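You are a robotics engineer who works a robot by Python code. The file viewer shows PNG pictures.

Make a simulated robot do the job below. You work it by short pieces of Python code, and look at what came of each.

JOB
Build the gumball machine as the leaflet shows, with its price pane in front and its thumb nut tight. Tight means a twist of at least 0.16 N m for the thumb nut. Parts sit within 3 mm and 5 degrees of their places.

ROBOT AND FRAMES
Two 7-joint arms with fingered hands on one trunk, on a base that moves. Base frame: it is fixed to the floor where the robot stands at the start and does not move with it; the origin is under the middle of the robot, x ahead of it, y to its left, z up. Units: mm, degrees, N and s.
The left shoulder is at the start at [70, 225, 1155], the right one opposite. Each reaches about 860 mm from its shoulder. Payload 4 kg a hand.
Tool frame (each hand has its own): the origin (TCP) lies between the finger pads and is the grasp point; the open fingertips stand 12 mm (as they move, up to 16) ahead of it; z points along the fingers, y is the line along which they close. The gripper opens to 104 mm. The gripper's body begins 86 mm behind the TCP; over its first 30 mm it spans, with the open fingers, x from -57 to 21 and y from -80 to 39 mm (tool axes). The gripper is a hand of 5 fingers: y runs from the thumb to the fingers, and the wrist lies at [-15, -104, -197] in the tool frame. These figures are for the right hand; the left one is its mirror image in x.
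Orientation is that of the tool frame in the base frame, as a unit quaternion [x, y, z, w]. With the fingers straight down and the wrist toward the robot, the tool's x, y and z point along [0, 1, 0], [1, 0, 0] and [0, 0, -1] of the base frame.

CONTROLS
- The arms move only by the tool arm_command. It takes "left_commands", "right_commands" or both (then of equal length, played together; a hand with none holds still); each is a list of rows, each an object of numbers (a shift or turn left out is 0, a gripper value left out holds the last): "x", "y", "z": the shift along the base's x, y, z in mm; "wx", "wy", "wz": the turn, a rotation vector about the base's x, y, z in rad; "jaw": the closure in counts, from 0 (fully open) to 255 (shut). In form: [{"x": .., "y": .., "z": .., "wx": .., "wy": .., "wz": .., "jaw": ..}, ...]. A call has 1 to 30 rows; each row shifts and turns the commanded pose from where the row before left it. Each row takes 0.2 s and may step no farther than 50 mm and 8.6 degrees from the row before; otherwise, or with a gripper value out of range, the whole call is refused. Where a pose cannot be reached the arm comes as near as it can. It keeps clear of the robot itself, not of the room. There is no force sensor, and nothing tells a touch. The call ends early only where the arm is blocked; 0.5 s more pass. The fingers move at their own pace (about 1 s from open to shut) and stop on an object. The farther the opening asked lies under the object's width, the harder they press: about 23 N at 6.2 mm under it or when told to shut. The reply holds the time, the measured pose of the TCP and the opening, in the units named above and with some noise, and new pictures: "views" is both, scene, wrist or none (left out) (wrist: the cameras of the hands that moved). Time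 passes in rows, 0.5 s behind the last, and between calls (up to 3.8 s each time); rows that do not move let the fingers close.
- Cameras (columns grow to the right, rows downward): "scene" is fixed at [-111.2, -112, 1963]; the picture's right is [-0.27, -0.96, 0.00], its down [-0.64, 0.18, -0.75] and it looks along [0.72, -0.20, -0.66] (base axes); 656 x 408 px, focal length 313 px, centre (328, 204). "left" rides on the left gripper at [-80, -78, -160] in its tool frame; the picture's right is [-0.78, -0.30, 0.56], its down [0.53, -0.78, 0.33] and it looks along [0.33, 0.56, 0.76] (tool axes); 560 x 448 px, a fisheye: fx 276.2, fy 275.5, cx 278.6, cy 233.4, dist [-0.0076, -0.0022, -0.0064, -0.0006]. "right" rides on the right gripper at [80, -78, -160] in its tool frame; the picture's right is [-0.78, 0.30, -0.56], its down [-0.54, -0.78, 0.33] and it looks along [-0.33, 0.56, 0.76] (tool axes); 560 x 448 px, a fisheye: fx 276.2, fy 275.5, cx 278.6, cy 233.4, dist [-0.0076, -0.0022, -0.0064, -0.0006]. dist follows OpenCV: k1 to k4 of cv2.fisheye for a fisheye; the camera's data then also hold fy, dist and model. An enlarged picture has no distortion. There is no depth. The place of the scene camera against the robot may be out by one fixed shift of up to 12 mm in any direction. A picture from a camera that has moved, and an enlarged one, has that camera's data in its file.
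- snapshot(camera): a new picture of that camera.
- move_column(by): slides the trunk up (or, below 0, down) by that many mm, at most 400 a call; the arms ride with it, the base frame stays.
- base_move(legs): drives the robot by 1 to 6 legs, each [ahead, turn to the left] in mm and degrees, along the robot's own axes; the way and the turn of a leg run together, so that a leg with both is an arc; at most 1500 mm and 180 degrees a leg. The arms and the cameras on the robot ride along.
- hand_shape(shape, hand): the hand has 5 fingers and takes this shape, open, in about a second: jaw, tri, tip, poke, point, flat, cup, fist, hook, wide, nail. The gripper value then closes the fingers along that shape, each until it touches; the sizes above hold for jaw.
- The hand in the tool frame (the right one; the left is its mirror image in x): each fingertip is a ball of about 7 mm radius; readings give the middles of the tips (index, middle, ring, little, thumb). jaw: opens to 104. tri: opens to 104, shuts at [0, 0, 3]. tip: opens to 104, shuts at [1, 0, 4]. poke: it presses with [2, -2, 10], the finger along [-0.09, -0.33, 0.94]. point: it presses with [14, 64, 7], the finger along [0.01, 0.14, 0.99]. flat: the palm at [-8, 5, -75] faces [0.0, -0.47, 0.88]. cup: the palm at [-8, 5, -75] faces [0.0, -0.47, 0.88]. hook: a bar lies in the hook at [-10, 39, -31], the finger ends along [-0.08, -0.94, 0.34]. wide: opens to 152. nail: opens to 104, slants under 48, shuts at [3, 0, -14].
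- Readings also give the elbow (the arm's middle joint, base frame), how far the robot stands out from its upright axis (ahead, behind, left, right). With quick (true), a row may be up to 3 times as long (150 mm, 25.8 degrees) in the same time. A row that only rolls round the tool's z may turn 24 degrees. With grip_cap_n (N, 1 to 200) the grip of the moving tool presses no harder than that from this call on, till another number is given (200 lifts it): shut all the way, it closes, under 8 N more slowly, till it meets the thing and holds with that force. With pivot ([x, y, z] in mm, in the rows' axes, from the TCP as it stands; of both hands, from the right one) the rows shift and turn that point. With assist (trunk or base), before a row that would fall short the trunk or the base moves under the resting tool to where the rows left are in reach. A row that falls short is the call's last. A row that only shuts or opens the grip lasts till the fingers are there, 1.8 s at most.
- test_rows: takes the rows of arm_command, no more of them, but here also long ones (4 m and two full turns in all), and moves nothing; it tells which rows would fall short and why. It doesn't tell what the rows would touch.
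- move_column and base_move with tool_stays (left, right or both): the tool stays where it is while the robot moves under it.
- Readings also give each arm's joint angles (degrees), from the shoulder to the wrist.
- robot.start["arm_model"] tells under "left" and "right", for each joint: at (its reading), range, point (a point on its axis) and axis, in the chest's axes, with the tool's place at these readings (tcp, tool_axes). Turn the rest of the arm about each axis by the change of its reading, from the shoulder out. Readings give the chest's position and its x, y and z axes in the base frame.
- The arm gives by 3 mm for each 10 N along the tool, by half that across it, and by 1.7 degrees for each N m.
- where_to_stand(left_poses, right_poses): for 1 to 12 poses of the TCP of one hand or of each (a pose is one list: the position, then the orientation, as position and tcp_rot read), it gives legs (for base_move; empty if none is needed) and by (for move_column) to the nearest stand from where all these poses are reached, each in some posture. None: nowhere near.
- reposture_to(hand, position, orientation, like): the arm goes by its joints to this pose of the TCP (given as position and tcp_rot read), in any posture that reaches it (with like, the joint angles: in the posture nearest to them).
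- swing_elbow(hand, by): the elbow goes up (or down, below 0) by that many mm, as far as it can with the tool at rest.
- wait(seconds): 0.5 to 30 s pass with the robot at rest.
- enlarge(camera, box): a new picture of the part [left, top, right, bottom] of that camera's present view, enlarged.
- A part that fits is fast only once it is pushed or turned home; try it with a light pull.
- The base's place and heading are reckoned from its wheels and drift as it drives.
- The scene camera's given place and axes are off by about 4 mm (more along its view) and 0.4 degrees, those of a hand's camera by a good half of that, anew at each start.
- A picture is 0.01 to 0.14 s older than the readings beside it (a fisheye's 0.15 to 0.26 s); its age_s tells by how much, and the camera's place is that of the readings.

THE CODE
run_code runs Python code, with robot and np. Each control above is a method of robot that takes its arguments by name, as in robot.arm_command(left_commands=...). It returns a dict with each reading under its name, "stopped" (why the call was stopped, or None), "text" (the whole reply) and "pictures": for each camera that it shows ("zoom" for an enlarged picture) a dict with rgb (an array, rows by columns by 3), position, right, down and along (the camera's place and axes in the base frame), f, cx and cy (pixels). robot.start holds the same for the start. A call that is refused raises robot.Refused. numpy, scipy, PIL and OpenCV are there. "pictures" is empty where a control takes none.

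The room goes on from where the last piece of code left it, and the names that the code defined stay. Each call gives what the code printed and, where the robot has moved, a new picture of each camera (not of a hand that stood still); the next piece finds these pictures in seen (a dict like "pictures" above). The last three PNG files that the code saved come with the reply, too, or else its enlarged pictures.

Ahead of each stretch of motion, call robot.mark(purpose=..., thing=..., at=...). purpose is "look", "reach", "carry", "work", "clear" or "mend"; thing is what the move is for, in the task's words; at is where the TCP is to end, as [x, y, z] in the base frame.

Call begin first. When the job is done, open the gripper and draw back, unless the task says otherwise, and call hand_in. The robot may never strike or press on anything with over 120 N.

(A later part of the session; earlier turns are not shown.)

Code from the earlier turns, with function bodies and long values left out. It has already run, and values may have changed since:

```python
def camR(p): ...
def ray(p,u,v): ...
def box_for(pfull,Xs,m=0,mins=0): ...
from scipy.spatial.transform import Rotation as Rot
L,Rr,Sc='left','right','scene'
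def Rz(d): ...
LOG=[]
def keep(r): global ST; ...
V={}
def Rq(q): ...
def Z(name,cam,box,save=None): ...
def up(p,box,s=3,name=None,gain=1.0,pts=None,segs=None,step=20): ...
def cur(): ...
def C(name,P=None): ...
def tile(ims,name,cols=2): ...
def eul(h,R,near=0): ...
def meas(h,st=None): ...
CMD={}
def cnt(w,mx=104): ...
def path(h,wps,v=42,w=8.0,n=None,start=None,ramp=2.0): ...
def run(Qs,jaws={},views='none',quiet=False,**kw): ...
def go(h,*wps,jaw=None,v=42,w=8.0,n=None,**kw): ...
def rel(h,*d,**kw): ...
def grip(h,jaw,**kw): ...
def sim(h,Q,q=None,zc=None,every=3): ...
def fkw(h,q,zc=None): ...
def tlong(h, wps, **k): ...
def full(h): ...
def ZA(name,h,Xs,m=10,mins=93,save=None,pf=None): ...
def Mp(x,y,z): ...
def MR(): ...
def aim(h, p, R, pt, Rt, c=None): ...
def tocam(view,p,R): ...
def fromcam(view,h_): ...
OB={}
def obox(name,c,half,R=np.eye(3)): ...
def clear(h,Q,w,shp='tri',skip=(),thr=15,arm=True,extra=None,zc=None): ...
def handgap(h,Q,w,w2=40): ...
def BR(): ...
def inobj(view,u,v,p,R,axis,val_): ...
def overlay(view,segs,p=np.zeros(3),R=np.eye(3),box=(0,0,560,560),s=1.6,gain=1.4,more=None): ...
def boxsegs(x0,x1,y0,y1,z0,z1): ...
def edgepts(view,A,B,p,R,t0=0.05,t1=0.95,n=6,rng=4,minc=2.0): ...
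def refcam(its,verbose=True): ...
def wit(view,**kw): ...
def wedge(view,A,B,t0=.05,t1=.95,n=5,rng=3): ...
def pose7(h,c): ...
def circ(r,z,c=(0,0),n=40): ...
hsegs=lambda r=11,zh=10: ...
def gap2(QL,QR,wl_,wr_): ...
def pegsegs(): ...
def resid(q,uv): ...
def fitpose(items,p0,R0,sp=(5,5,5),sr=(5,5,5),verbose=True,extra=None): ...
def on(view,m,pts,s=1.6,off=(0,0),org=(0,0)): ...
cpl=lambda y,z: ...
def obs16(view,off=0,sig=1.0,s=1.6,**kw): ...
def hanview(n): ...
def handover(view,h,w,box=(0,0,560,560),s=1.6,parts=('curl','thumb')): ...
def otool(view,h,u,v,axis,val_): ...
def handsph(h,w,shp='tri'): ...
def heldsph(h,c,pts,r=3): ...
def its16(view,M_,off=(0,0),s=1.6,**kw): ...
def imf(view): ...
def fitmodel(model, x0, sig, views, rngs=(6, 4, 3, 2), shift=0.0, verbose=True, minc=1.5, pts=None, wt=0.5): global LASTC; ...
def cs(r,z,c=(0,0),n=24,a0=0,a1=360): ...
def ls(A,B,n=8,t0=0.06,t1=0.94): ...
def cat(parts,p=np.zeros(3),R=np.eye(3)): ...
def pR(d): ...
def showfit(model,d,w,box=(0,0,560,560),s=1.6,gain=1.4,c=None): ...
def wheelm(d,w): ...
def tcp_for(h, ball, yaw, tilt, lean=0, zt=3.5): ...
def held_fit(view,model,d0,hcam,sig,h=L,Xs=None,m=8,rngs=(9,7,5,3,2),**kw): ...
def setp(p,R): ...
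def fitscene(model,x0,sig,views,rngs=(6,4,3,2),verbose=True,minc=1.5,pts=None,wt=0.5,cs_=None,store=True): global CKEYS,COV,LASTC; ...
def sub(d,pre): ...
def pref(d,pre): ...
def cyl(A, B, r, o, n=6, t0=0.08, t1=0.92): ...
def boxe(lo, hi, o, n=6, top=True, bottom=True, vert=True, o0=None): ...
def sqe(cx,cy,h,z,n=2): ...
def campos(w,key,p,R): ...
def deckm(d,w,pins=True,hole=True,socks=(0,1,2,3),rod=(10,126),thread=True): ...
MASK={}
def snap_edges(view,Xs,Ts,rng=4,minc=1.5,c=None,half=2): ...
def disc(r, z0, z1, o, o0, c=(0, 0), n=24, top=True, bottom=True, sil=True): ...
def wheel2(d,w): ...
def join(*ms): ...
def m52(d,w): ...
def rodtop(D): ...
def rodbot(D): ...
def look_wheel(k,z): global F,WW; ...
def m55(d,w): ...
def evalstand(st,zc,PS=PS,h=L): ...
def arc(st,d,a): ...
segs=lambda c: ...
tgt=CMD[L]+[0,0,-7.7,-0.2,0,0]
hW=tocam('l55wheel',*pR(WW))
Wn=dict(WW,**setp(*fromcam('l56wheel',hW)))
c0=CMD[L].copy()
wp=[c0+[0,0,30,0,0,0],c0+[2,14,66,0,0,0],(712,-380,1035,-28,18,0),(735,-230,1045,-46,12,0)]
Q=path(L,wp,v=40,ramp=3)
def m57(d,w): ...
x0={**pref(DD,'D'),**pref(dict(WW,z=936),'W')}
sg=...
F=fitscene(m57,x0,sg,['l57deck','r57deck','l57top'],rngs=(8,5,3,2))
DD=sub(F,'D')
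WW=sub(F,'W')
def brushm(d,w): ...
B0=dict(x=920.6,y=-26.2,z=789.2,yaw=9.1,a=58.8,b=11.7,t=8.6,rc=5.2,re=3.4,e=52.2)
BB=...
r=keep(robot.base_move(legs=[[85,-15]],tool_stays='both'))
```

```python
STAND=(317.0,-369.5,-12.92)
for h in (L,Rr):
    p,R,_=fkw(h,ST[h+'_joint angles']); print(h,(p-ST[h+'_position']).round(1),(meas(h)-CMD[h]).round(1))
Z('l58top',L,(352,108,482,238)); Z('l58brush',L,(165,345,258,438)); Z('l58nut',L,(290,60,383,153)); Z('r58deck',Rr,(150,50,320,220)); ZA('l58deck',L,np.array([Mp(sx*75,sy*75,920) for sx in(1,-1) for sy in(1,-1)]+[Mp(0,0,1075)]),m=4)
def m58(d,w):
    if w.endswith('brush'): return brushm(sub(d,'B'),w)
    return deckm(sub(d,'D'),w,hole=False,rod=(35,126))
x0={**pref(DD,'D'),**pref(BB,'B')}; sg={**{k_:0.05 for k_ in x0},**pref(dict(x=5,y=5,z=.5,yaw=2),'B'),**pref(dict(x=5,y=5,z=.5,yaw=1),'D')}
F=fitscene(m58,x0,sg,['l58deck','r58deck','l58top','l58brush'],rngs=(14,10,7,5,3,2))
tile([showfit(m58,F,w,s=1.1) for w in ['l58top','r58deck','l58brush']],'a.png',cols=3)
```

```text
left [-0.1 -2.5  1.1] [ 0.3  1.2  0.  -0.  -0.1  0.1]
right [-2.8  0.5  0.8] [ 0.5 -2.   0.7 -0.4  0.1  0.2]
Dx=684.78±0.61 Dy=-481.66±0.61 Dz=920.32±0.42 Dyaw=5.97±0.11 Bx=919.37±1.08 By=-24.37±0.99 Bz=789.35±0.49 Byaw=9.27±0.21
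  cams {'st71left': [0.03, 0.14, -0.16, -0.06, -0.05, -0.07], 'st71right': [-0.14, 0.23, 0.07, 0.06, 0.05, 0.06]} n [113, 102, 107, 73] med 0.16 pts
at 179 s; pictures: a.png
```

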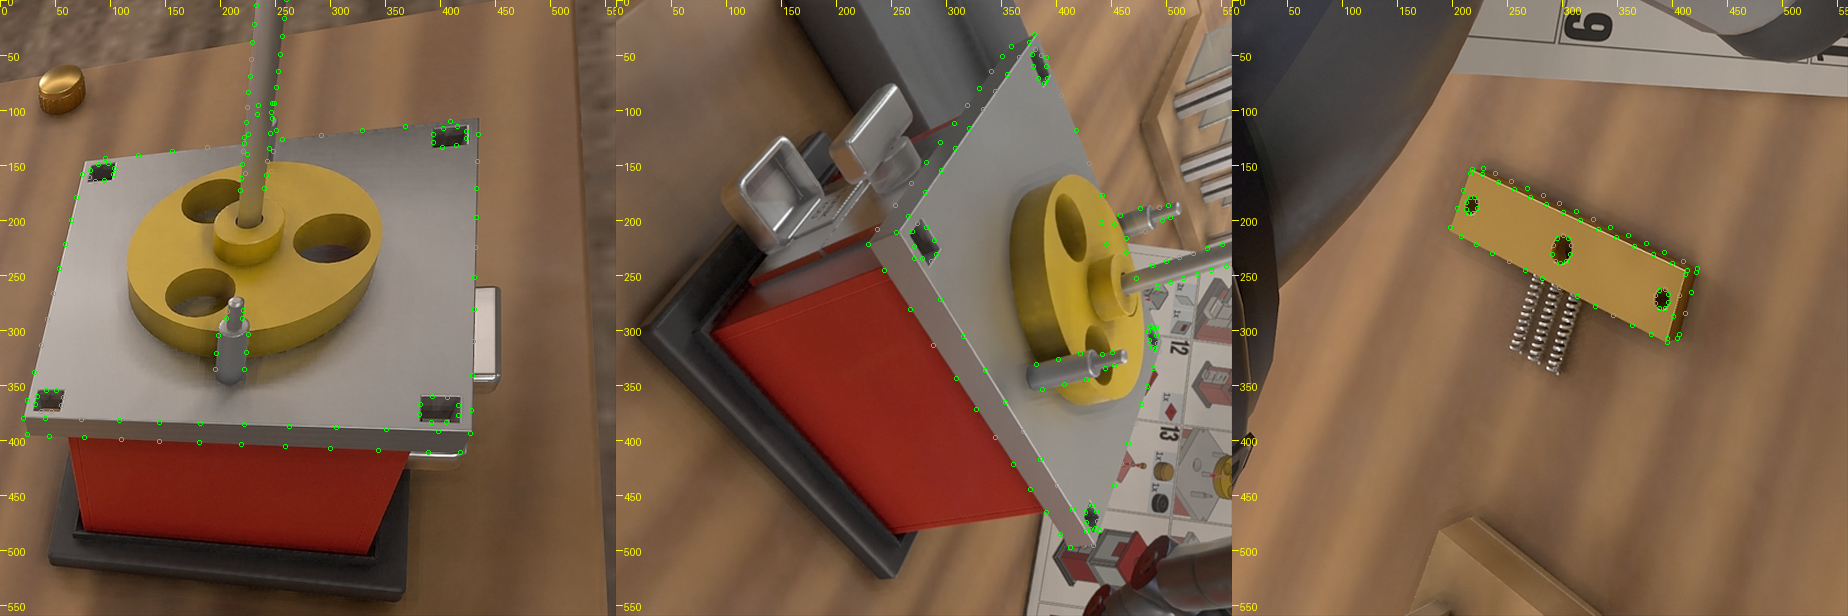

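```python
DD=sub(F,'D'); BB=sub(F,'B')
def Dp(x,y,z): p,R=pR(DD); return p+R@np.array([x,y,z],float)
OFF=35; TB=1.5
def brush_grip(B): p,R=pR(B); return tcp_for(L,np.r_[(p+R@[OFF,0,0])[:2],780.9+7.2],B['yaw']-90,TB,zt=3.4)
GB=brush_grip(BB); print(GB.round(1)); print(list(handsph(L,30)))
g=np.r_[Dp(0,OFF,29.5+10.5),6,TB,0]; clear(L,np.array([g+[0,0,z,0,0,0] for z in range(0,140,20)]),24,thr=20); clear(L,g,38,thr=20)
wp=[(790,-110,1030,-62,7,0),(900,-28,945,-77,3,0),GB+[-2,0,70,0,0,0],GB+[0,0,32,0,0,0]]
Q=path(L,wp,v=40); clear(L,np.vstack([Q,GB]),42,thr=35,skip=('brush','table')); print(tlong(L,wp+[GB])); sim(L,np.vstack([Q,GB]))
```

```text
[954.  -18.7 791.5 -80.7   1.5   0. ]
['fing', 'thumb', 'curl', 'palm', 'wrist', 'cam']
clear: fing/pinL 7@0, palm/rod 10@0, thumb/pinL 11@0, fing/wheel 14@0, thumb/wheel 15@0, thumb/rod 19@0, fing/rod 19@0
clear: palm/rod 10@0, fing/pinL 14@0, fing/wheel 14@0, thumb/wheel 15@0, thumb/pinL 17@0, thumb/rod 19@0, fing/rod 19@0
clear: fing/leaflet 2@6, palm/leaflet 21@6, curl/leaflet 21@6, cam/post3 29@13
13 rows: every row is in reach
0 [ 738. -220. 1045.  -47.   12.    0.] [ 123.   89. -123.  136.   92.  -51.   16.] 0.0 0.0 [ 532.  150. 1236.]
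3 [ 782. -122. 1033.  -60.    8.    0.] [ 124.   95. -123.  118.  110.  -61.  -27.] 0.0 0.0 [ 504.  157. 1216.]
6 [859. -48. 984. -73.   4.   0.] [ 118.   83. -131.   90.  130.  -61.  -66.] 0.0 0.0 [ 563.  139. 1249.]
9 [937. -21. 900. -80.   2.   0.] [  94.   63. -129.   58.  154.  -63.  -98.] 0.1 0.0 [ 661.   76. 1234.]
12 [954. -19. 823. -81.   2.   0.] [  77.   52. -124.   38.  164.  -66. -109.] 0.0 0.0 [ 694.   32. 1175.]
13 [954. -19. 791. -81.   2.   0.] [  70.   48. -118.   29.  164.  -68. -112.] 0.2 0.0 [ 698.   14. 1143.]
at 179 s; pictures: scene
```

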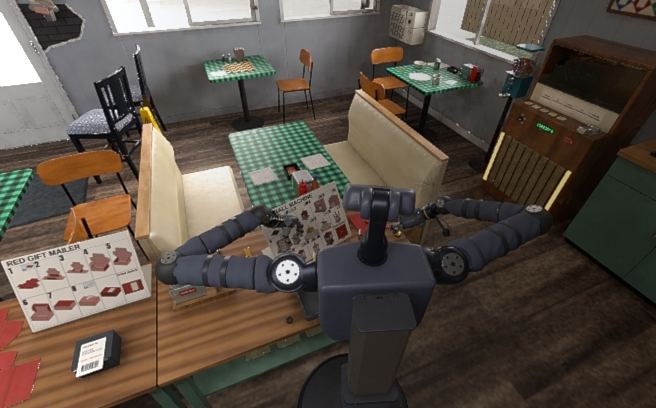

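```python
c,hf,R=OB['leaflet']; print(c,hf); cor=np.array([c+R@(hf*[a,b,d]) for a in(1,-1) for b in(1,-1) for d in(1,-1)]); print(cor.round(0))
V['tmp']=full(L); V['tmp2']=full(Sc)
sg=boxsegs(-hf[0],hf[0],-hf[1],hf[1],-hf[2],hf[2])
tile([overlay('tmp',sg,c,R,box=(0,0,560,448),s=1.6),overlay('tmp2',sg,c,R,box=(150,160,400,360),s=3.5)],'a.png')
wp=[(775,-95,1040,-62,7,0),(870,8,985,-76,3,0),GB+[-6,8,90,0,0,0],GB+[0,0,32,0,0,0]]
Q=path(L,wp,v=42); clear(L,np.vstack([Q,GB]),42,thr=45,skip=('brush','table')); print(tlong(L,wp+[GB]))
```

```text
[ 893.8  -317.7   917.35] [212. 160.   5.]
[[ 886. -547.  783.]
 [ 879. -550.  789.]
 [1054. -484. 1049.]
 [1046. -487. 1054.]
 [ 742. -148.  781.]
 [ 734. -151.  786.]
 [ 909.  -86. 1046.]
 [ 901.  -89. 1052.]]
clear: cam/post3 29@14, wrist/post3 44@14
15 rows: every row is in reach
at 179 s; pictures: scene, a.png
```

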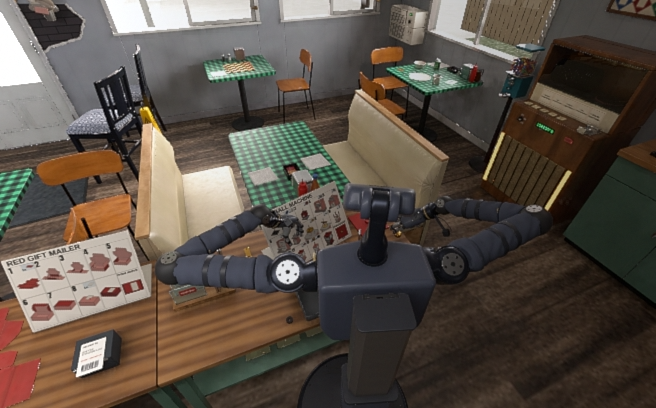

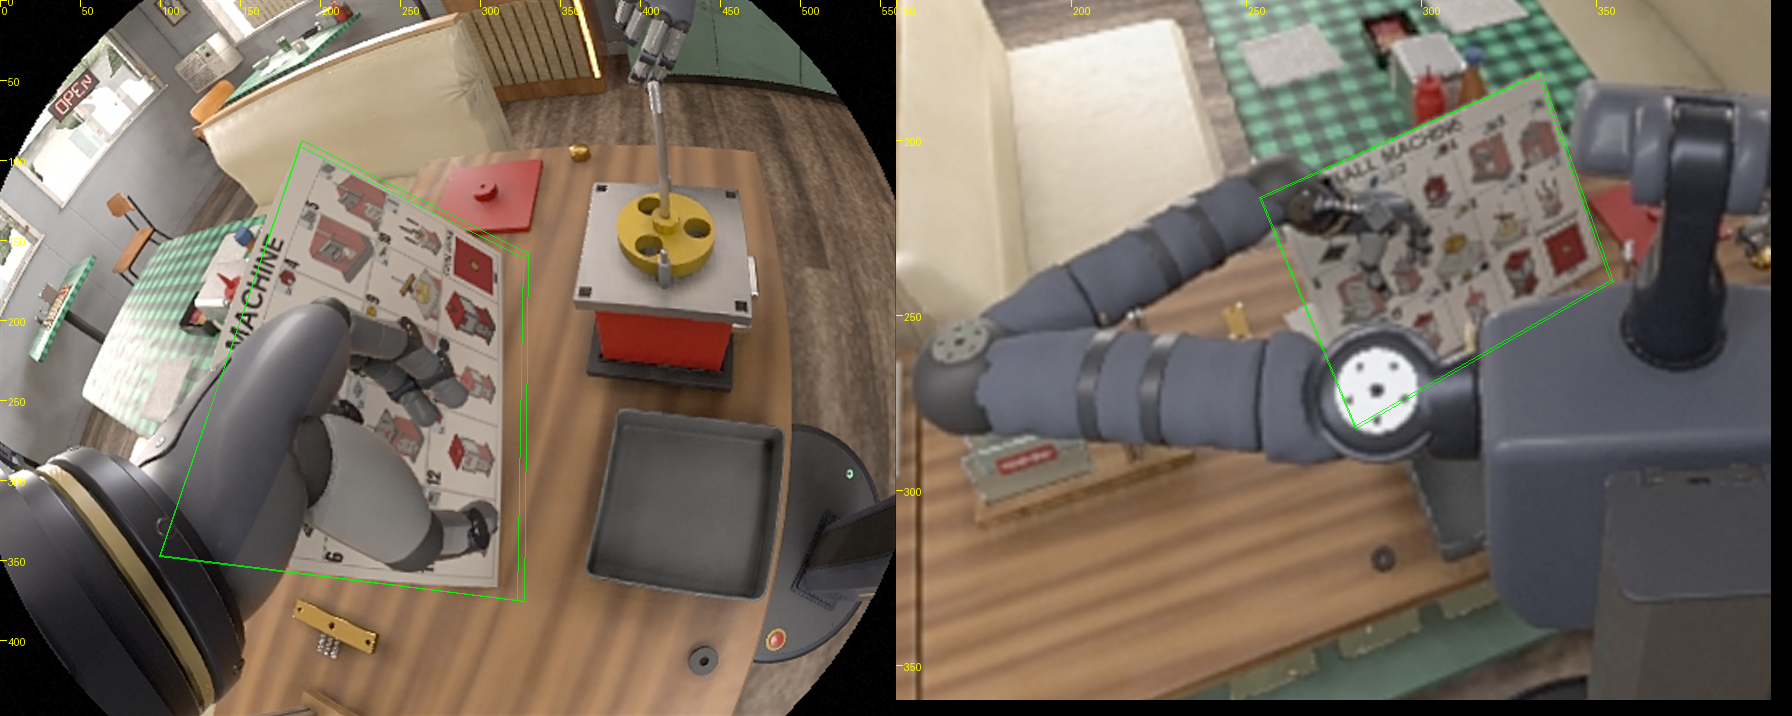

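```python
robot.mark(purpose='reach',thing='brush bar',at=GB[:3].tolist())
go(L,*wp,v=42,jaw=cnt(40,102))
p,R=pR(BB); ZA('l59brush',L,np.array([(a,b,0) for a in(-59,59) for b in(-12,40)])@R.T+p,m=6); V['l59']=full(L)
B2=fitscene(brushm,BB,{**{k:0.2 for k in BB},**dict(x=3,y=3,z=.6,yaw=2)},['l59brush'],rngs=(12,9,6,4,2))
showfit(brushm,B2,'l59brush').save('a.png')
```

```text
left at [953.2 -18.4 822.7 -80.6   1.5   0.1] err [-0.8  0.3 -0.8  0.1  0.   0.1] w 39.5 q [  67.   55.  -96.   39.  142.  -68. -102.] elb [ 678.   43. 1150.] zc 1231.5
x=921.97±0.81 y=-28.91±0.83 z=789.08±0.52 yaw=8.85±0.23 a=58.95±0.17 b=11.90±0.11 t=8.46±0.19 rc=4.79±0.14 re=3.21±0.13 e=51.97±0.17
  cams {'st72left': [-0.03, 0.02, -0.34, 0.02, -0.0, -0.0]} n [65] med 0.17 pts
at 182 s; pictures: scene, left, a.png
```

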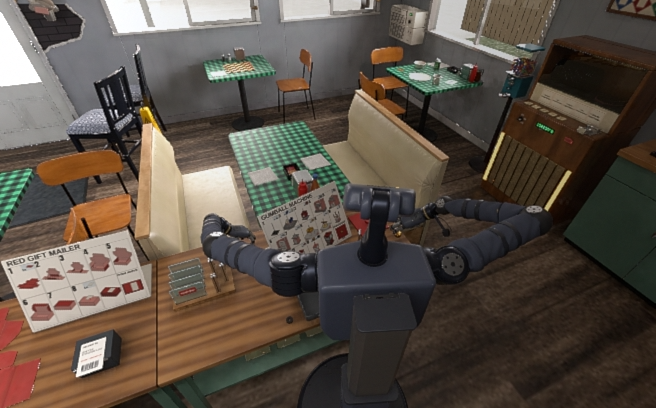

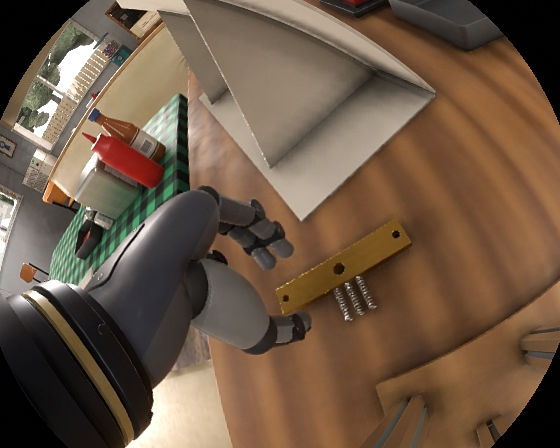

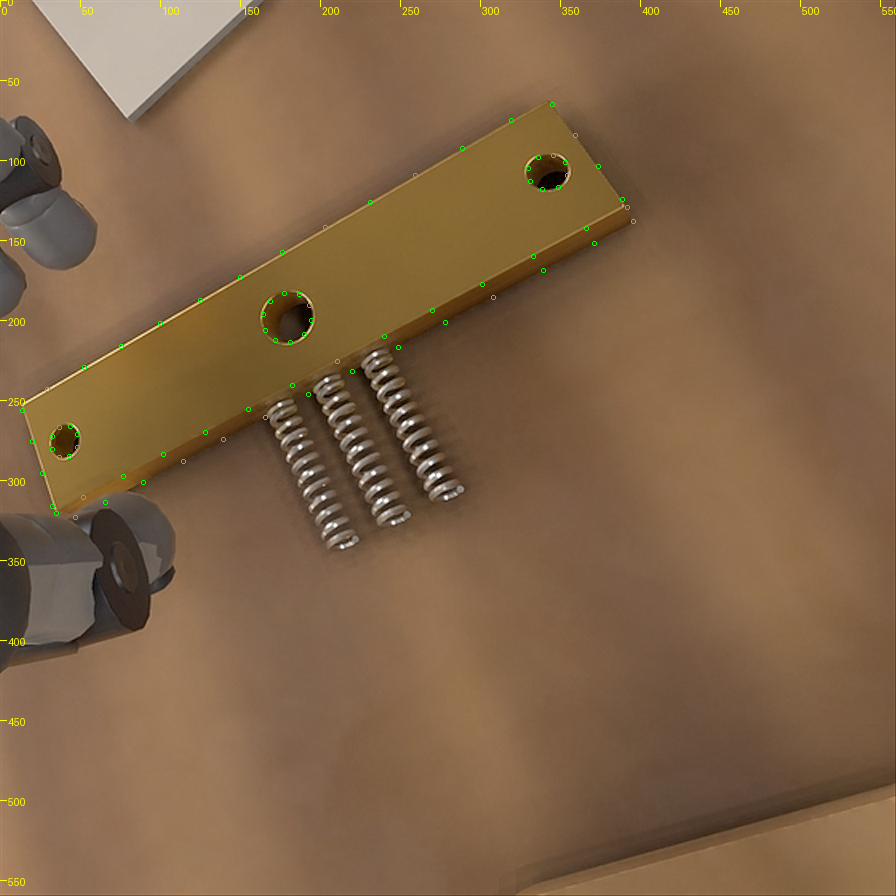

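```python
def objray(view,u,v,d): p,R=pR(d); o,dr=ray(C(view),u,v); return R.T@(o-p),R.T@dr
def trio(rs):
    A=np.zeros((3,3));b=np.zeros(3)
    for o,d in rs: M=np.eye(3)-np.outer(d,d);A+=M;b+=M@o
    X_=np.linalg.solve(A,b); return X_.round(1),[round(float(np.linalg.norm(np.cross(X_-o,d))),1) for o,d in rs]
B24=fitscene(brushm,BB,{**{k:0.1 for k in BB},**dict(x=3,y=3,z=.6,yaw=2)},['l24brush'],rngs=(12,9,6,4,2),store=False,cs_=(0.01,0.01),verbose=False)
print(trio([objray('l59brush',246,323,B2),objray('l24brush',102,373,B24),objray('l58brush',283,332,BB)]))
GB=brush_grip(B2)-[0,0,0.3,0,0,0]; print(GB.round(1))
go(L,GB+[0,0,14,0,0,0],GB,v=10)
p,R=pR(B2); ZA('l60brush',L,np.array([(a,b,0) for a in(-59,59) for b in(-12,40)])@R.T+p,m=6)
B3=fitscene(brushm,B2,{**{k:0.1 for k in BB},**dict(x=3,y=3,z=3,yaw=2)},['l60brush'],rngs=(12,9,6,4,2),cs_=(0.01,0.01))
print(ST['left_fingertips'])
showfit(brushm,B3,'l60brush').save('a.png')
```

```text
(array([-1.2, 38.9, -5.6]), [1.1, 1.8, 2.9])
[956.6 -23.5 791.2 -81.1   1.5   0. ]
left at [956.3 -23.5 791.4 -81.2   1.5   0.1] err [-0.3  0.   0.2 -0.   0.   0.1] w 39.8 q [  63.   49.  -94.   30.  143.  -70. -106.] elb [ 690.   19. 1129.] zc 1231.5
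x=921.51±0.18 y=-26.95±0.23 z=788.19±0.51 yaw=8.88±0.15
  cams {'st73left': [-0.0, -0.0, 0.0, -0.0, 0.0, 0.0]} n [67] med 0.13 pts 
[[-9.0, 27.5, 3.7], [9.6, 26.8, 4.3], [24.9, -7.2, -55.0], [37.2, -7.7, -61.8], [0.1, -28.3, 3.1]]
at 184 s; pictures: scene, left, a.png
```

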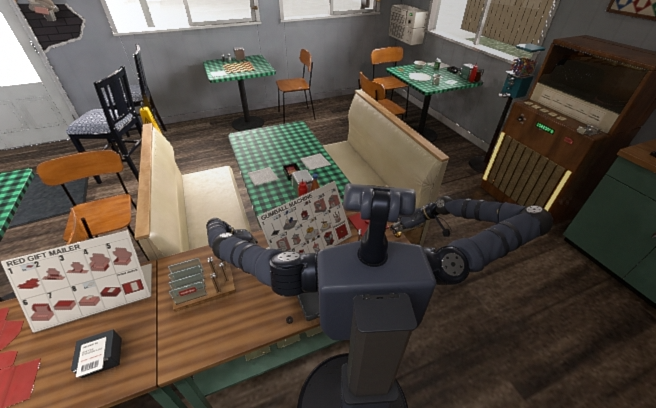

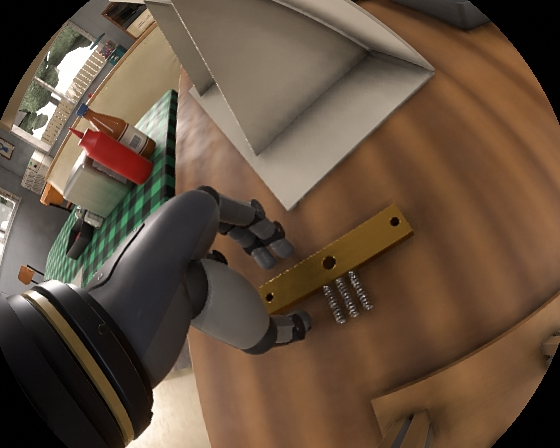

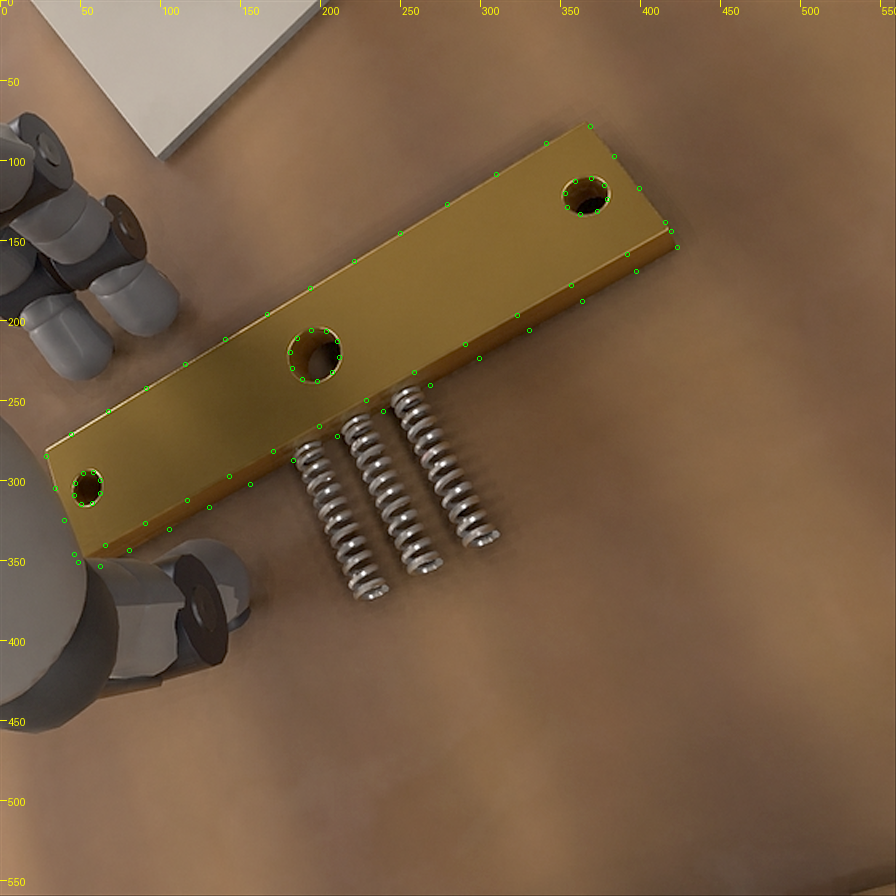

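```python
run({L:np.array([CMD[L]+[-0.3,1.2,-1.4,0,0,0]])})
grip(L,cnt(12,102))
p,R=pR(B3); ZA('l61brush',L,np.array([(a,b,0) for a in(-59,59) for b in(-12,40)])@R.T+p,m=6)
B4=fitscene(brushm,dict(B3,rx=0,ry=0),{**{k:0.05 for k in BB},**dict(x=3,y=3,z=3,yaw=2,rx=3,ry=2)},['l61brush'],rngs=(12,9,6,4,2),cs_=(0.01,0.01))
hB=tocam('l61brush',*pR(B4))
showfit(brushm,B4,'l61brush').save('a.png')
```

```text
left at [956.4 -22.6 792.  -81.2   1.3   0.1] err [ 0.1 -0.3  2.2 -0.  -0.2  0.1] w 40.6 q [  63.   49.  -94.   29.  143.  -70. -107.] elb [ 690.   19. 1129.] zc 1231.2
left at [956.3 -20.2 790.6 -81.2   1.4  -0.3] err [-0.   2.1  0.8 -0.  -0.1 -0.3] w 21.6 q [  63.   49.  -94.   29.  143.  -70. -106.] elb [ 690.   19. 1129.] zc 1231.1
tips [[-7.4, 17.2, 3.8], [7.9, 17.2, 3.0], [24.7, -6.9, -56.0], [35.6, -8.0, -62.0], [-0.3, -18.6, 3.1]] 
x=920.43±0.20 y=-26.39±0.31 z=788.06±0.68 yaw=10.73±0.41 rx=-0.00±1.24 ry=0.31±0.87
  cams {'st75left': [-0.0, -0.0, 0.0, -0.0, 0.0, -0.0]} n [58] med 0.14 pts
at 185 s; pictures: scene, left, a.png
```

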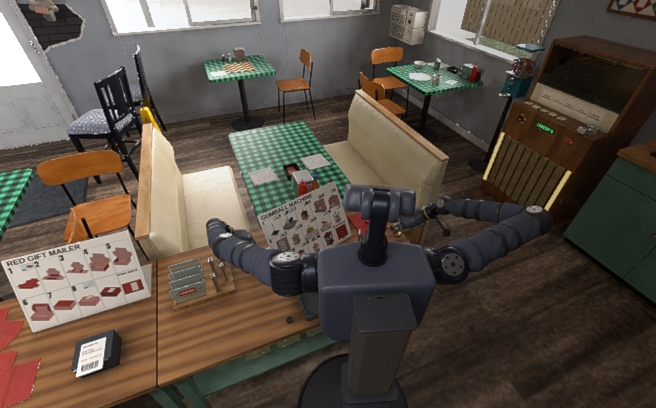

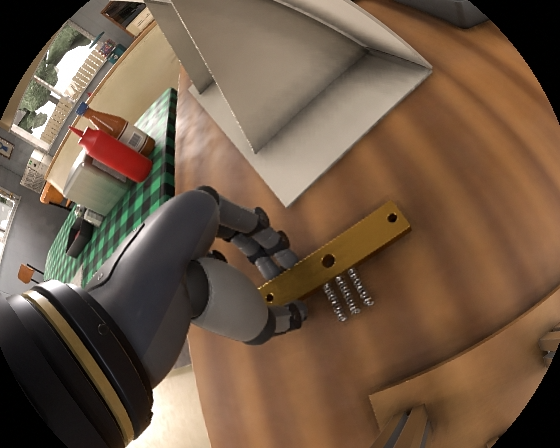

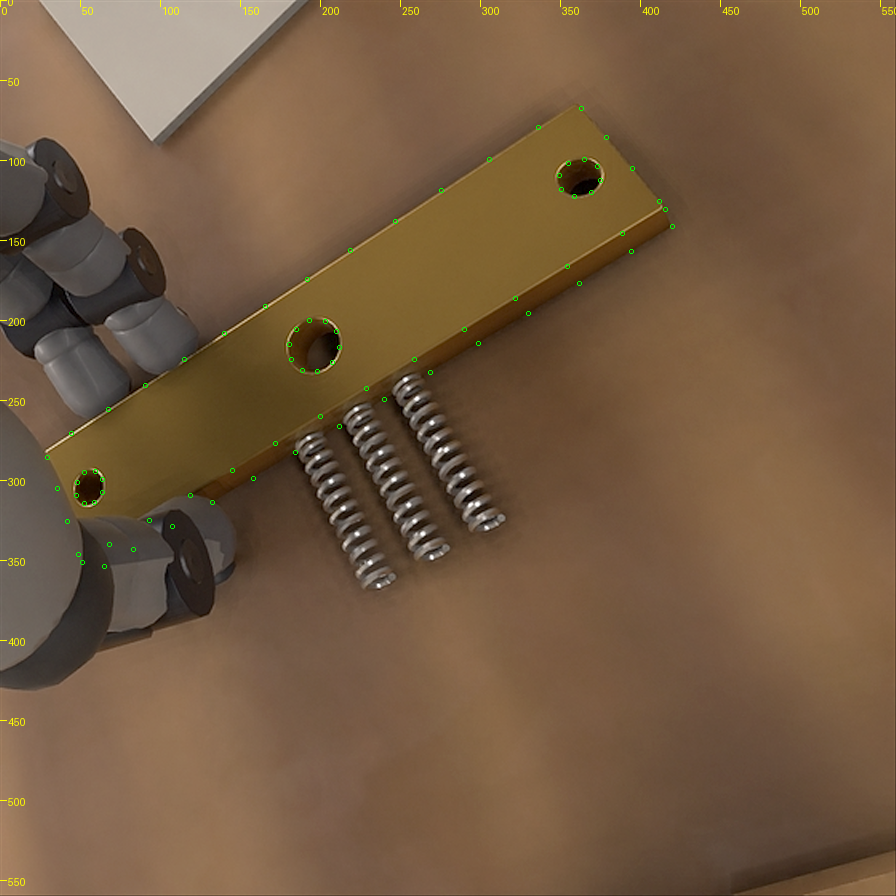

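```python
robot.mark(purpose='carry',thing='brush bar',at=Dp(0,OFF,40).tolist())
rel(L,0,0,20,v=8)
bxB=box_for(full(L),np.array([(a,b,0) for a in(-59,59) for b in(-12,40)])@R.T+p+[0,0,20],6,93)
Z('l62brush',L,bxB)
pred=setp(*fromcam('l62brush',hB)); print({k:round(float(v),2) for k,v in pred.items()})
B5=fitscene(brushm,dict(B4,**pred),{**{k:0.05 for k in BB},**dict(x=3,y=3,z=3,yaw=3,rx=4,ry=6)},['l62brush'],rngs=(14,10,7,4,2),cs_=(0.01,0.01))
showfit(brushm,B5,'l62brush').save('a.png')
```

```text
left at [956.7 -22.2 810.7 -81.1   1.4   0. ] err [ 0.4  0.1  0.9  0.1 -0.1  0. ] w 18.3 q [  65.   52.  -94.   35.  141.  -69. -104.] elb [ 683.   34. 1138.] zc 1232.8
{'x': 921.43, 'y': -28.14, 'z': 804.77, 'rx': -0.19, 'ry': 0.22, 'yaw': 10.61}
x=921.83±0.21 y=-28.67±0.28 z=803.88±0.62 yaw=9.90±0.45 rx=0.37±1.31 ry=-3.08±0.99
  cams {'st76left': [-0.0, -0.0, -0.0, 0.0, -0.0, 0.0]} n [59] med 0.18 pts
at 187 s; pictures: scene, left, a.png
```

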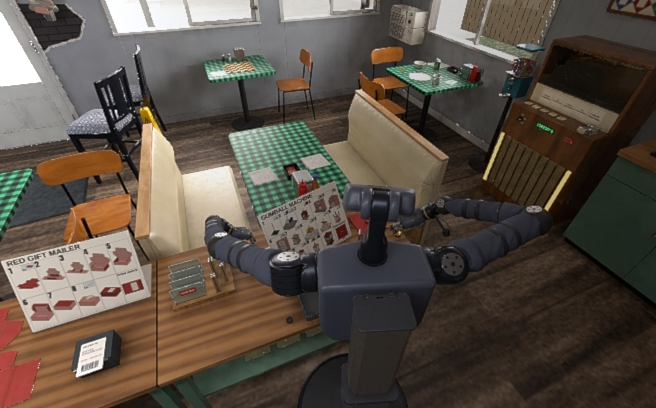

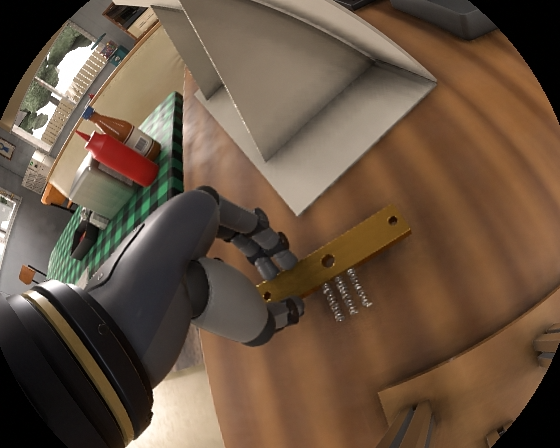

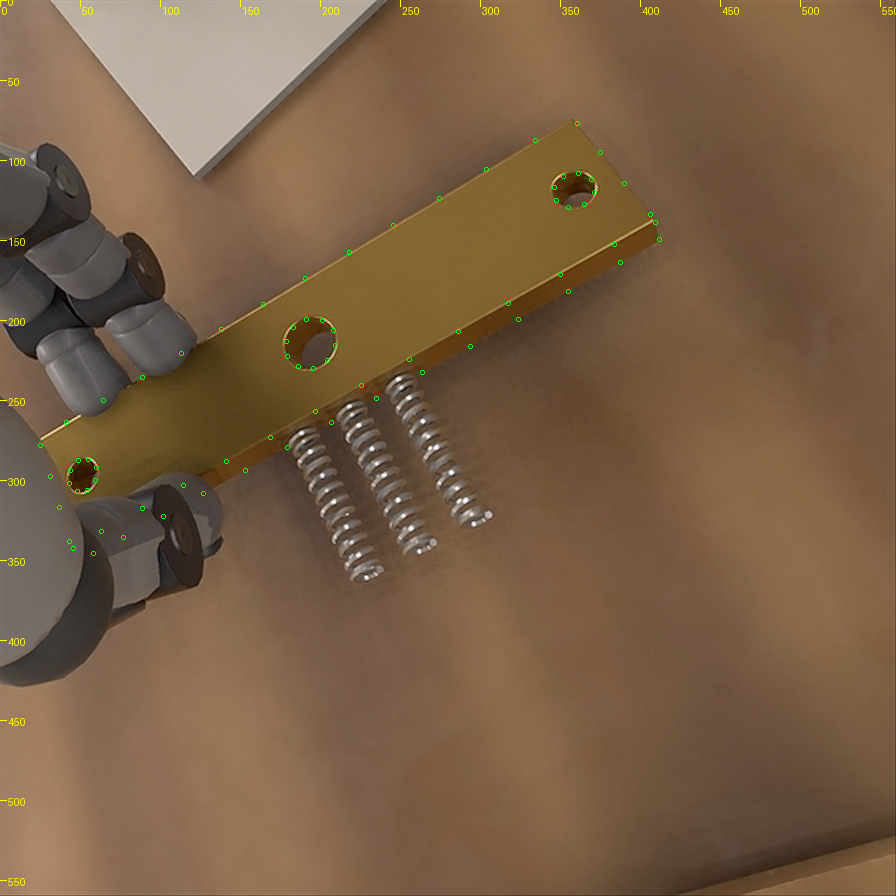

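```python
hB=tocam('l62brush',*pR(B5))
r=keep(robot.wait(seconds=1.0)); print(r['left_gripper_width'],r['left_fingertips'])
Z('l63brush',L,bxB); Z('l63f',L,(235,225,328,318))
pred=setp(*fromcam('l63brush',hB)); print({k:round(float(v),2) for k,v in pred.items()})
B6=fitscene(brushm,dict(B4,**pred),{**{k:0.05 for k in BB},**dict(x=3,y=3,z=3,yaw=3,rx=4,ry=6)},['l63brush'],rngs=(10,7,4,2),cs_=(0.01,0.01))
print(np.abs(V['l63brush']['rgb'].astype(float)-V['l62brush']['rgb']).mean())
tile([showfit(brushm,B6,'l63brush'),up(V['l63f'],(0,0,560,560),1.6,gain=1.5)],'a.png')
```

```text
18.3 [[-8.0, 16.0, 3.7], [9.5, 15.9, 3.5], [24.2, -5.2, -65.8], [36.8, -6.5, -69.9], [0.3, -17.0, 3.2]]
{'x': 921.72, 'y': -28.89, 'z': 803.59, 'rx': 0.33, 'ry': -3.06, 'yaw': 9.88}
x=921.68±0.20 y=-28.82±0.29 z=803.58±0.61 yaw=9.84±0.45 rx=0.47±1.32 ry=-3.07±0.99
  cams {'st77left': [-0.0, -0.0, 0.0, -0.0, 0.0, 0.0]} n [59] med 0.16 pts 
1.8489275085034014
at 188 s; pictures: scene, a.png
```

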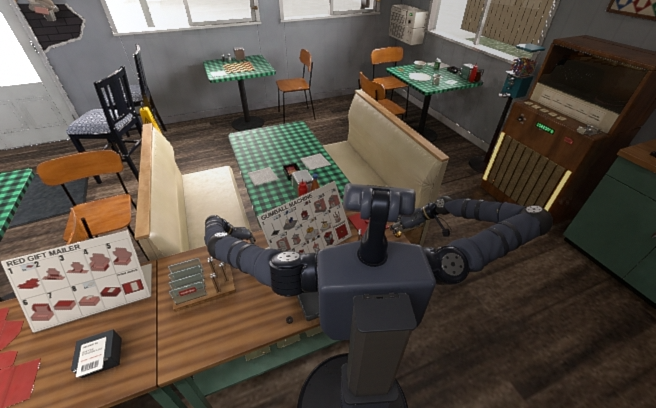

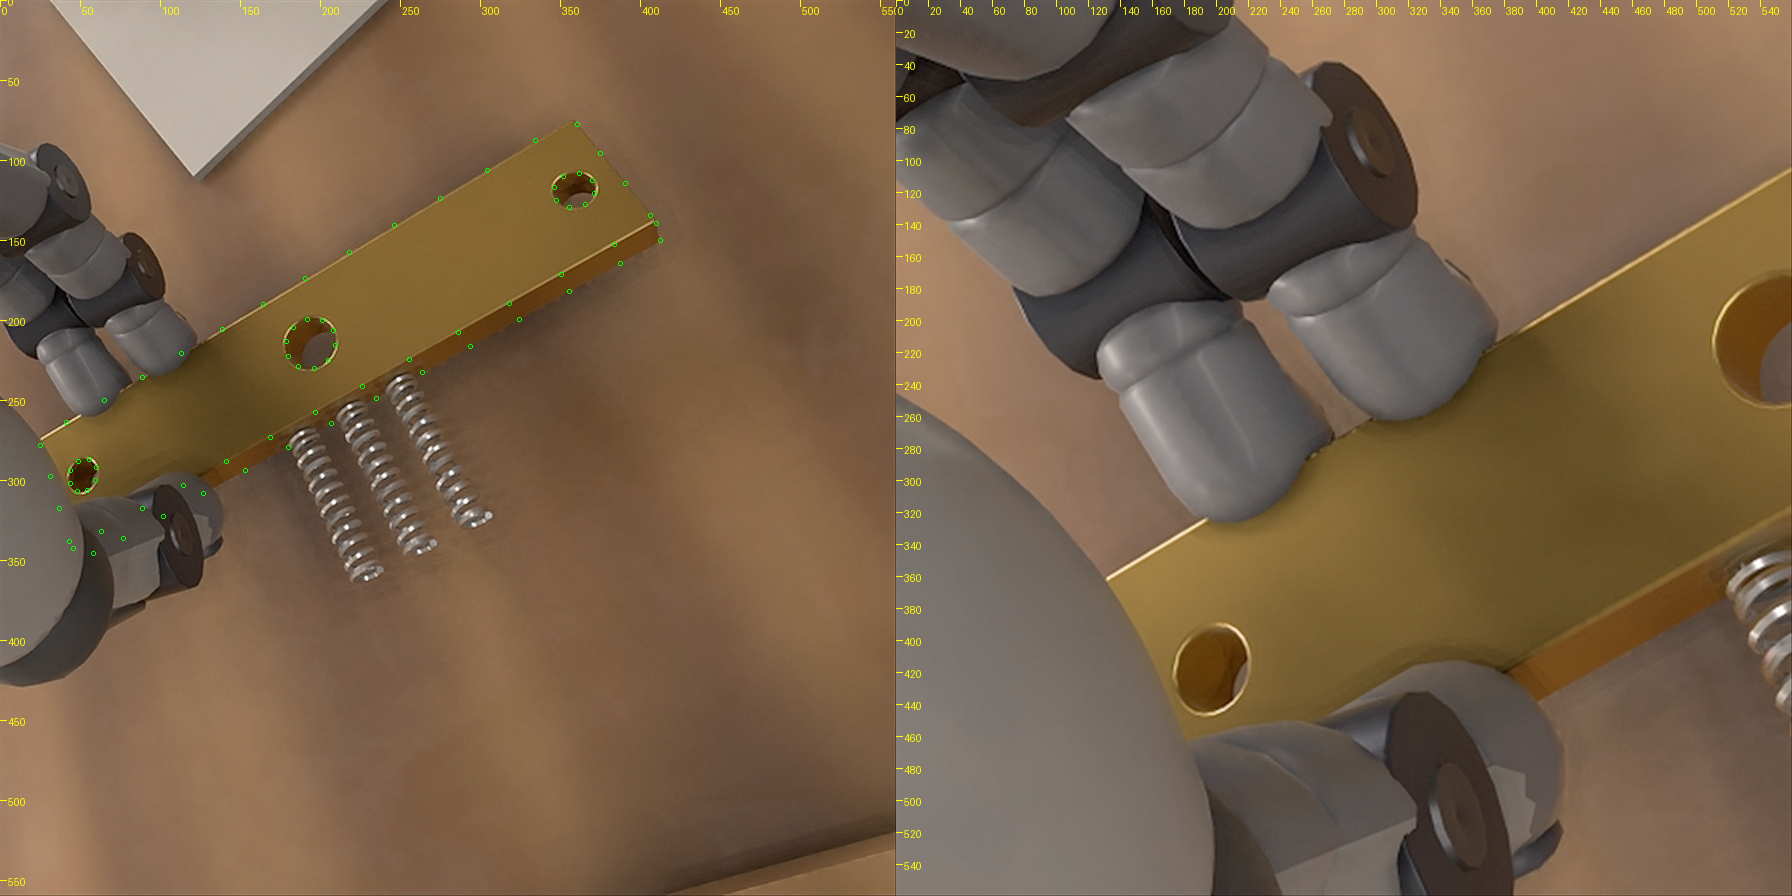

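```python
MT={}
for h in (L,Rr):
    ps_=[];Rs_=[]
    for w,p in V.items():
        if p.get('cam')==h and p['st']>=0 and p['st']<len(LOG):
            s=LOG[p['st']]; Rt=Rq(s[h+'_tcp_rot']); ps_.append(Rt.T@(np.array(p['position'])-s[h+'_position'])); Rs_.append(Rt.T@camR(p).T)
    MT[h]=(np.array([-80 if h==L else 80,-78,-160.]),Rot.from_matrix(np.array(Rs_)).mean().as_matrix()); print(h,np.median(ps_,0).round(2),np.std(ps_,0).round(2),len(ps_))
def toolof(view):
    # tool pose that goes with the (corrected) camera pose of a view
    p=V[view]; P=cur(); pre=f"st{p['st']}{p['cam']}"; P2=dict(P)
    for i in range(6): P2[f'{pre}.{i}']=0
    c=C(view,P); c0=C(view,P2); Rt=camR(p).T@MT[p['cam']][1].T; pt=np.array(p['position'])-Rt@MT[p['cam']][0]
    D=camR(c).T@camR(c0); return c['position']+D@(pt-c0['position']),D@Rt
def intool(view,p,R): pt,Rt=toolof(view); return Rt.T@(p-pt),Rt.T@R
for w,d in (('l60brush',B3),('l61brush',B4),('l63brush',B6)):
    p,R=intool(w,*pR(d)); print(w,[(p+R@[OFF+dx,dy,0]).round(1) for dx,dy in((-9,-12),(9,-12),(0,12))])
hB=tocam('l63brush',*pR(B6))
ABOVE=aim(L,*pR(B6),rodtop(DD)+[0,0,8.5+12],Rz(DD['yaw']+90),c=np.r_[toolof('l63brush')[0],eul(L,toolof('l63brush')[1],-81)]); print(ABOVE.round(1))
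p,R=pR(B6); hs=heldsph(L,CMD[L],np.array([(a,b,-4) for a in(-57,-30,0,30,57) for b in(-9,9)]+[(-9,38,-5),(9,38,-5)])@R.T+p,r=5)
wp=[CMD[L]+[-6,8,80,0,0,0],(885,10,990,-74,2,0),(770,-90,1080,-52,4,0),(700,-300,1112,-18,5,0),ABOVE]
Q=path(L,wp,v=34,w=6); clear(L,Q,20,thr=40,extra=hs,skip=('brush','table')); print(tlong(L,wp+[ABOVE-[0,0,137,0,0,0]])); handgap(L,Q,20); sim(L,Q)
```

```text
left [ -79.68  -77.65 -159.82] [0.78 0.91 0.92] 100
right [  80.58  -77.65 -159.75] [0.69 0.8  1.15] 75
l60brush [array([-9. , 10.5,  3.9]), array([ 9. , 10.5,  3.5]), array([  0. , -13.5,   3.7])]
l61brush [array([-8.6, 11.2,  4. ]), array([ 9.4, 10.6,  3.7]), array([ -0.4, -13.1,   3.9])]
l63brush [array([-8.5, 12. ,  3.4]), array([ 9.4, 11.7,  2. ]), array([  0. , -12.2,   2.7])]
[ 681.4 -447.4 1097.6    4.9    4.5    0. ]
clear: held/rod 11@24, fing/rod 26@24, thumb/rod 33@24
24 rows: left hand would fall short: row 14, 15, 16, 17, 18, 19, 20, 21, 22, 24 (row 14: joint 4 at its end (1 is at the shoulder); short by 27.0 mm and 4.0 degrees; another posture of the arm reaches the last pose; with assist the robot looks for a place from which th
gap to other hand [201.  24.]
0 [956. -22. 818. -81.   2.   0.] [  66.   53.  -94.   36.  141.  -69. -103.] 0.1 0.0 [ 682.   36. 1144.]
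3 [946. -11. 908. -81.   2.   0.] [ 77.  64. -96.  53. 135. -71. -92.] 0.0 0.0 [ 652.   81. 1195.]
6 [889.  10. 986. -75.   2.   0.] [ 87.  81. -95.  76. 128. -71. -76.] 0.0 0.0 [ 575.  134. 1227.]
9 [ 822.  -27. 1046.  -64.    3.    0.] [ 93.  95. -91. 101. 119. -68. -49.] 0.0 0.0 [ 499.  159. 1232.]
12 [ 765.  -99. 1083.  -50.    4.    0.] [ 95. 102. -85. 125. 108. -64. -15.] 0.0 0.0 [ 461.  164. 1230.]
15 [ 728. -189. 1103.  -35.    5.    0.] [ 96.  94. -79. 143.  90. -66.  31.] 0.0 0.0 [ 503.  158. 1236.]
18 [ 703. -284. 1112.  -20.    5.    0.] [ 82.  60. -57. 144.  78. -95.  73.] 15.2 4.9 [ 671.   66. 1218.]
21 [ 687. -382. 1107.   -5.    5.    0.] [  90.   29.  -71.  143.   68. -115.  113.] 0.0 0.0 [ 757.  -91. 1237.]
24 [ 681. -447. 1098.    5.    5.    0.] [  97.   14.  -82.  131.   71. -115.  130.] 0.0 0.0 [ 763. -179. 1276.]
at 188 s; pictures: scene
```

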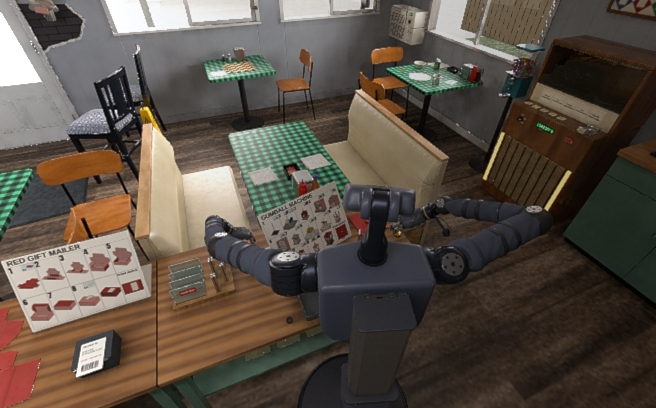

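```python
for mid in ([(890,5,1010,-76,2,0),(835,-70,1100,-62,4,0),(800,-220,1118,-38,5,0),(735,-370,1114,-10,5,0)],[(890,5,1010,-78,2,0),(840,-70,1100,-70,4,0),(790,-230,1118,-52,5,0),(725,-385,1114,-18,5,0)]):
    wp=[CMD[L]+[-6,8,80,0,0,0]]+mid+[ABOVE]
    Q=path(L,wp,v=34,w=6); clear(L,Q,20,thr=45,extra=hs,skip=('brush','table')); print(tlong(L,wp+[ABOVE-[0,0,137,0,0,0]],v=34,w=6)); sim(L,Q,every=4)
```

```text
clear: held/rod 11@24, fing/rod 26@24, thumb/rod 33@24
29 rows: every row is in reach
0 [956. -22. 818. -81.   2.   0.] [  66.   53.  -94.   36.  141.  -70. -103.] 0.1 0.0 [ 682.   36. 1144.]
4 [933.  -6. 939. -80.   2.   0.] [ 81.  69. -96.  60. 133. -72. -87.] 0.0 0.0 [ 634.   98. 1210.]
8 [ 868.  -10. 1051.  -72.    3.    0.] [ 95.  86. -92.  85. 124. -76. -62.] 0.0 0.0 [ 552.  144. 1236.]
12 [ 822. -116. 1109.  -55.    4.    0.] [101.  89. -87. 112. 111. -68. -18.] 0.0 0.0 [ 531.  151. 1238.]
16 [ 792. -245. 1118.  -34.    5.    0.] [103.  76. -87. 132.  84. -67.  40.] 0.0 0.0 [ 600.  120. 1257.]
20 [ 737. -366. 1114.  -11.    5.    0.] [107.  43. -89. 138.  70. -90. 100.] 0.0 0.0 [ 720.  -15. 1307.]
24 [ 681. -447. 1098.    5.    5.    0.] [ 107.   15.  -90.  131.   76. -105.  133.] 0.1 0.0 [ 752. -173. 1329.]
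clear: held/rod 11@26, fing/rod 26@26, thumb/rod 33@26
31 rows: every row is in reach
0 [956. -22. 818. -81.   2.   0.] [  66.   53.  -94.   36.  141.  -70. -103.] 0.1 0.0 [ 682.   36. 1144.]
4 [932.  -5. 940. -80.   2.   0.] [ 81.  69. -96.  60. 133. -73. -87.] 0.0 0.0 [ 633.   98. 1210.]
8 [ 869.  -13. 1054.  -75.    3.    0.] [ 95.  84. -92.  84. 125. -78. -65.] 0.0 0.0 [ 559.  141. 1237.]
12 [ 822. -122. 1110.  -65.    5.    0.] [101.  87. -88. 109. 116. -71. -29.] 0.0 0.0 [ 546.  146. 1241.]
16 [ 782. -251. 1118.  -49.    5.    0.] [104.  76. -88. 129.  94. -63.  21.] 0.0 0.0 [ 598.  121. 1257.]
20 [ 738. -360. 1115.  -25.    5.    0.] [108.  50. -90. 139.  72. -78.  82.] 0.0 0.0 [ 699.   20. 1303.]
24 [ 693. -434. 1103.   -1.    5.    0.] [110.  21. -92. 134.  74. -99. 125.] 0.0 0.0 [ 747. -137. 1340.]
26 [ 681. -447. 1098.    5.    5.    0.] [ 110.   15.  -92.  131.   77. -102.  134.] 0.0 0.0 [ 747. -172. 1343.]
at 188 s; pictures: scene
```

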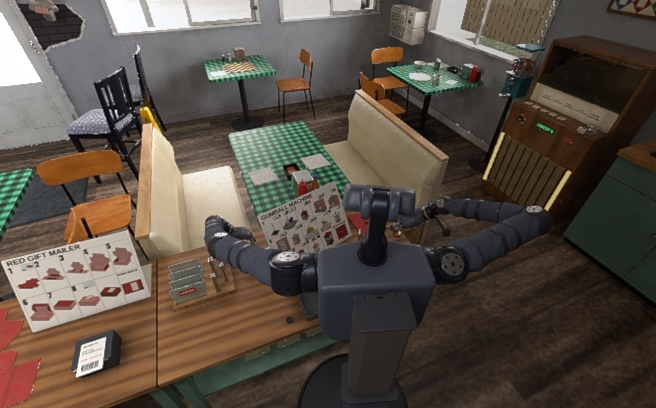

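```python
wp=[CMD[L]+[-6,8,80,0,0,0],(890,5,1010,-76,2,0),(835,-70,1100,-62,4,0),(800,-220,1120,-38,5,0),(735,-370,1118,-10,5,0),ABOVE]
go(L,*wp,v=34,w=6)
def look_brush(k,full_=True):
    global F,BB
    pf=full(L); V['tmp']=pf; p,R=fromcam('tmp',hB); pts=np.array([(a,b,0) for a in(-59,59) for b in(-12,40)])@R.T+p
    ZA(f'l{k}brush',L,pts,m=6,pf=pf); ZA(f'r{k}brush',Rr,np.vstack([pts,pts-[0,0,25]]),m=4); Z(f'r{k}deck',Rr,(150,50,320,220)); ZA(f'l{k}deck',L,np.array([Dp(sx*75,sy*75,0) for sx in(1,-1) for sy in(1,-1)]),m=4,pf=pf)
    return dict(B6,**setp(*fromcam(f'l{k}brush',hB)))
def mB(d,w):
    D,B=sub(d,'D'),sub(d,'B')
    if w.endswith('deck'): return deckm(D,w,hole=False,rod=(35,126))
    return join(deckm(D,w,hole=False,rod=(35,126)),brushm(B,w))
Bn=look_brush(64); x0={**pref(DD,'D'),**pref(Bn,'B')}
tile([showfit(mB,x0,w,s=1.3,c=C(w)) for w in ['l64deck','r64deck','l64brush','r64brush']],'a.png')
```

```text
left at [ 683.  -448.2 1097.9    4.9    4.2    0.3] err [ 1.6 -0.8  0.3 -0.  -0.3  0.3] w 18.3 q [ 113.   14.  -94.  131.   78. -100.  134.] elb [ 745. -171. 1358.] zc 1233.4
at 193 s; pictures: scene, left, a.png
```

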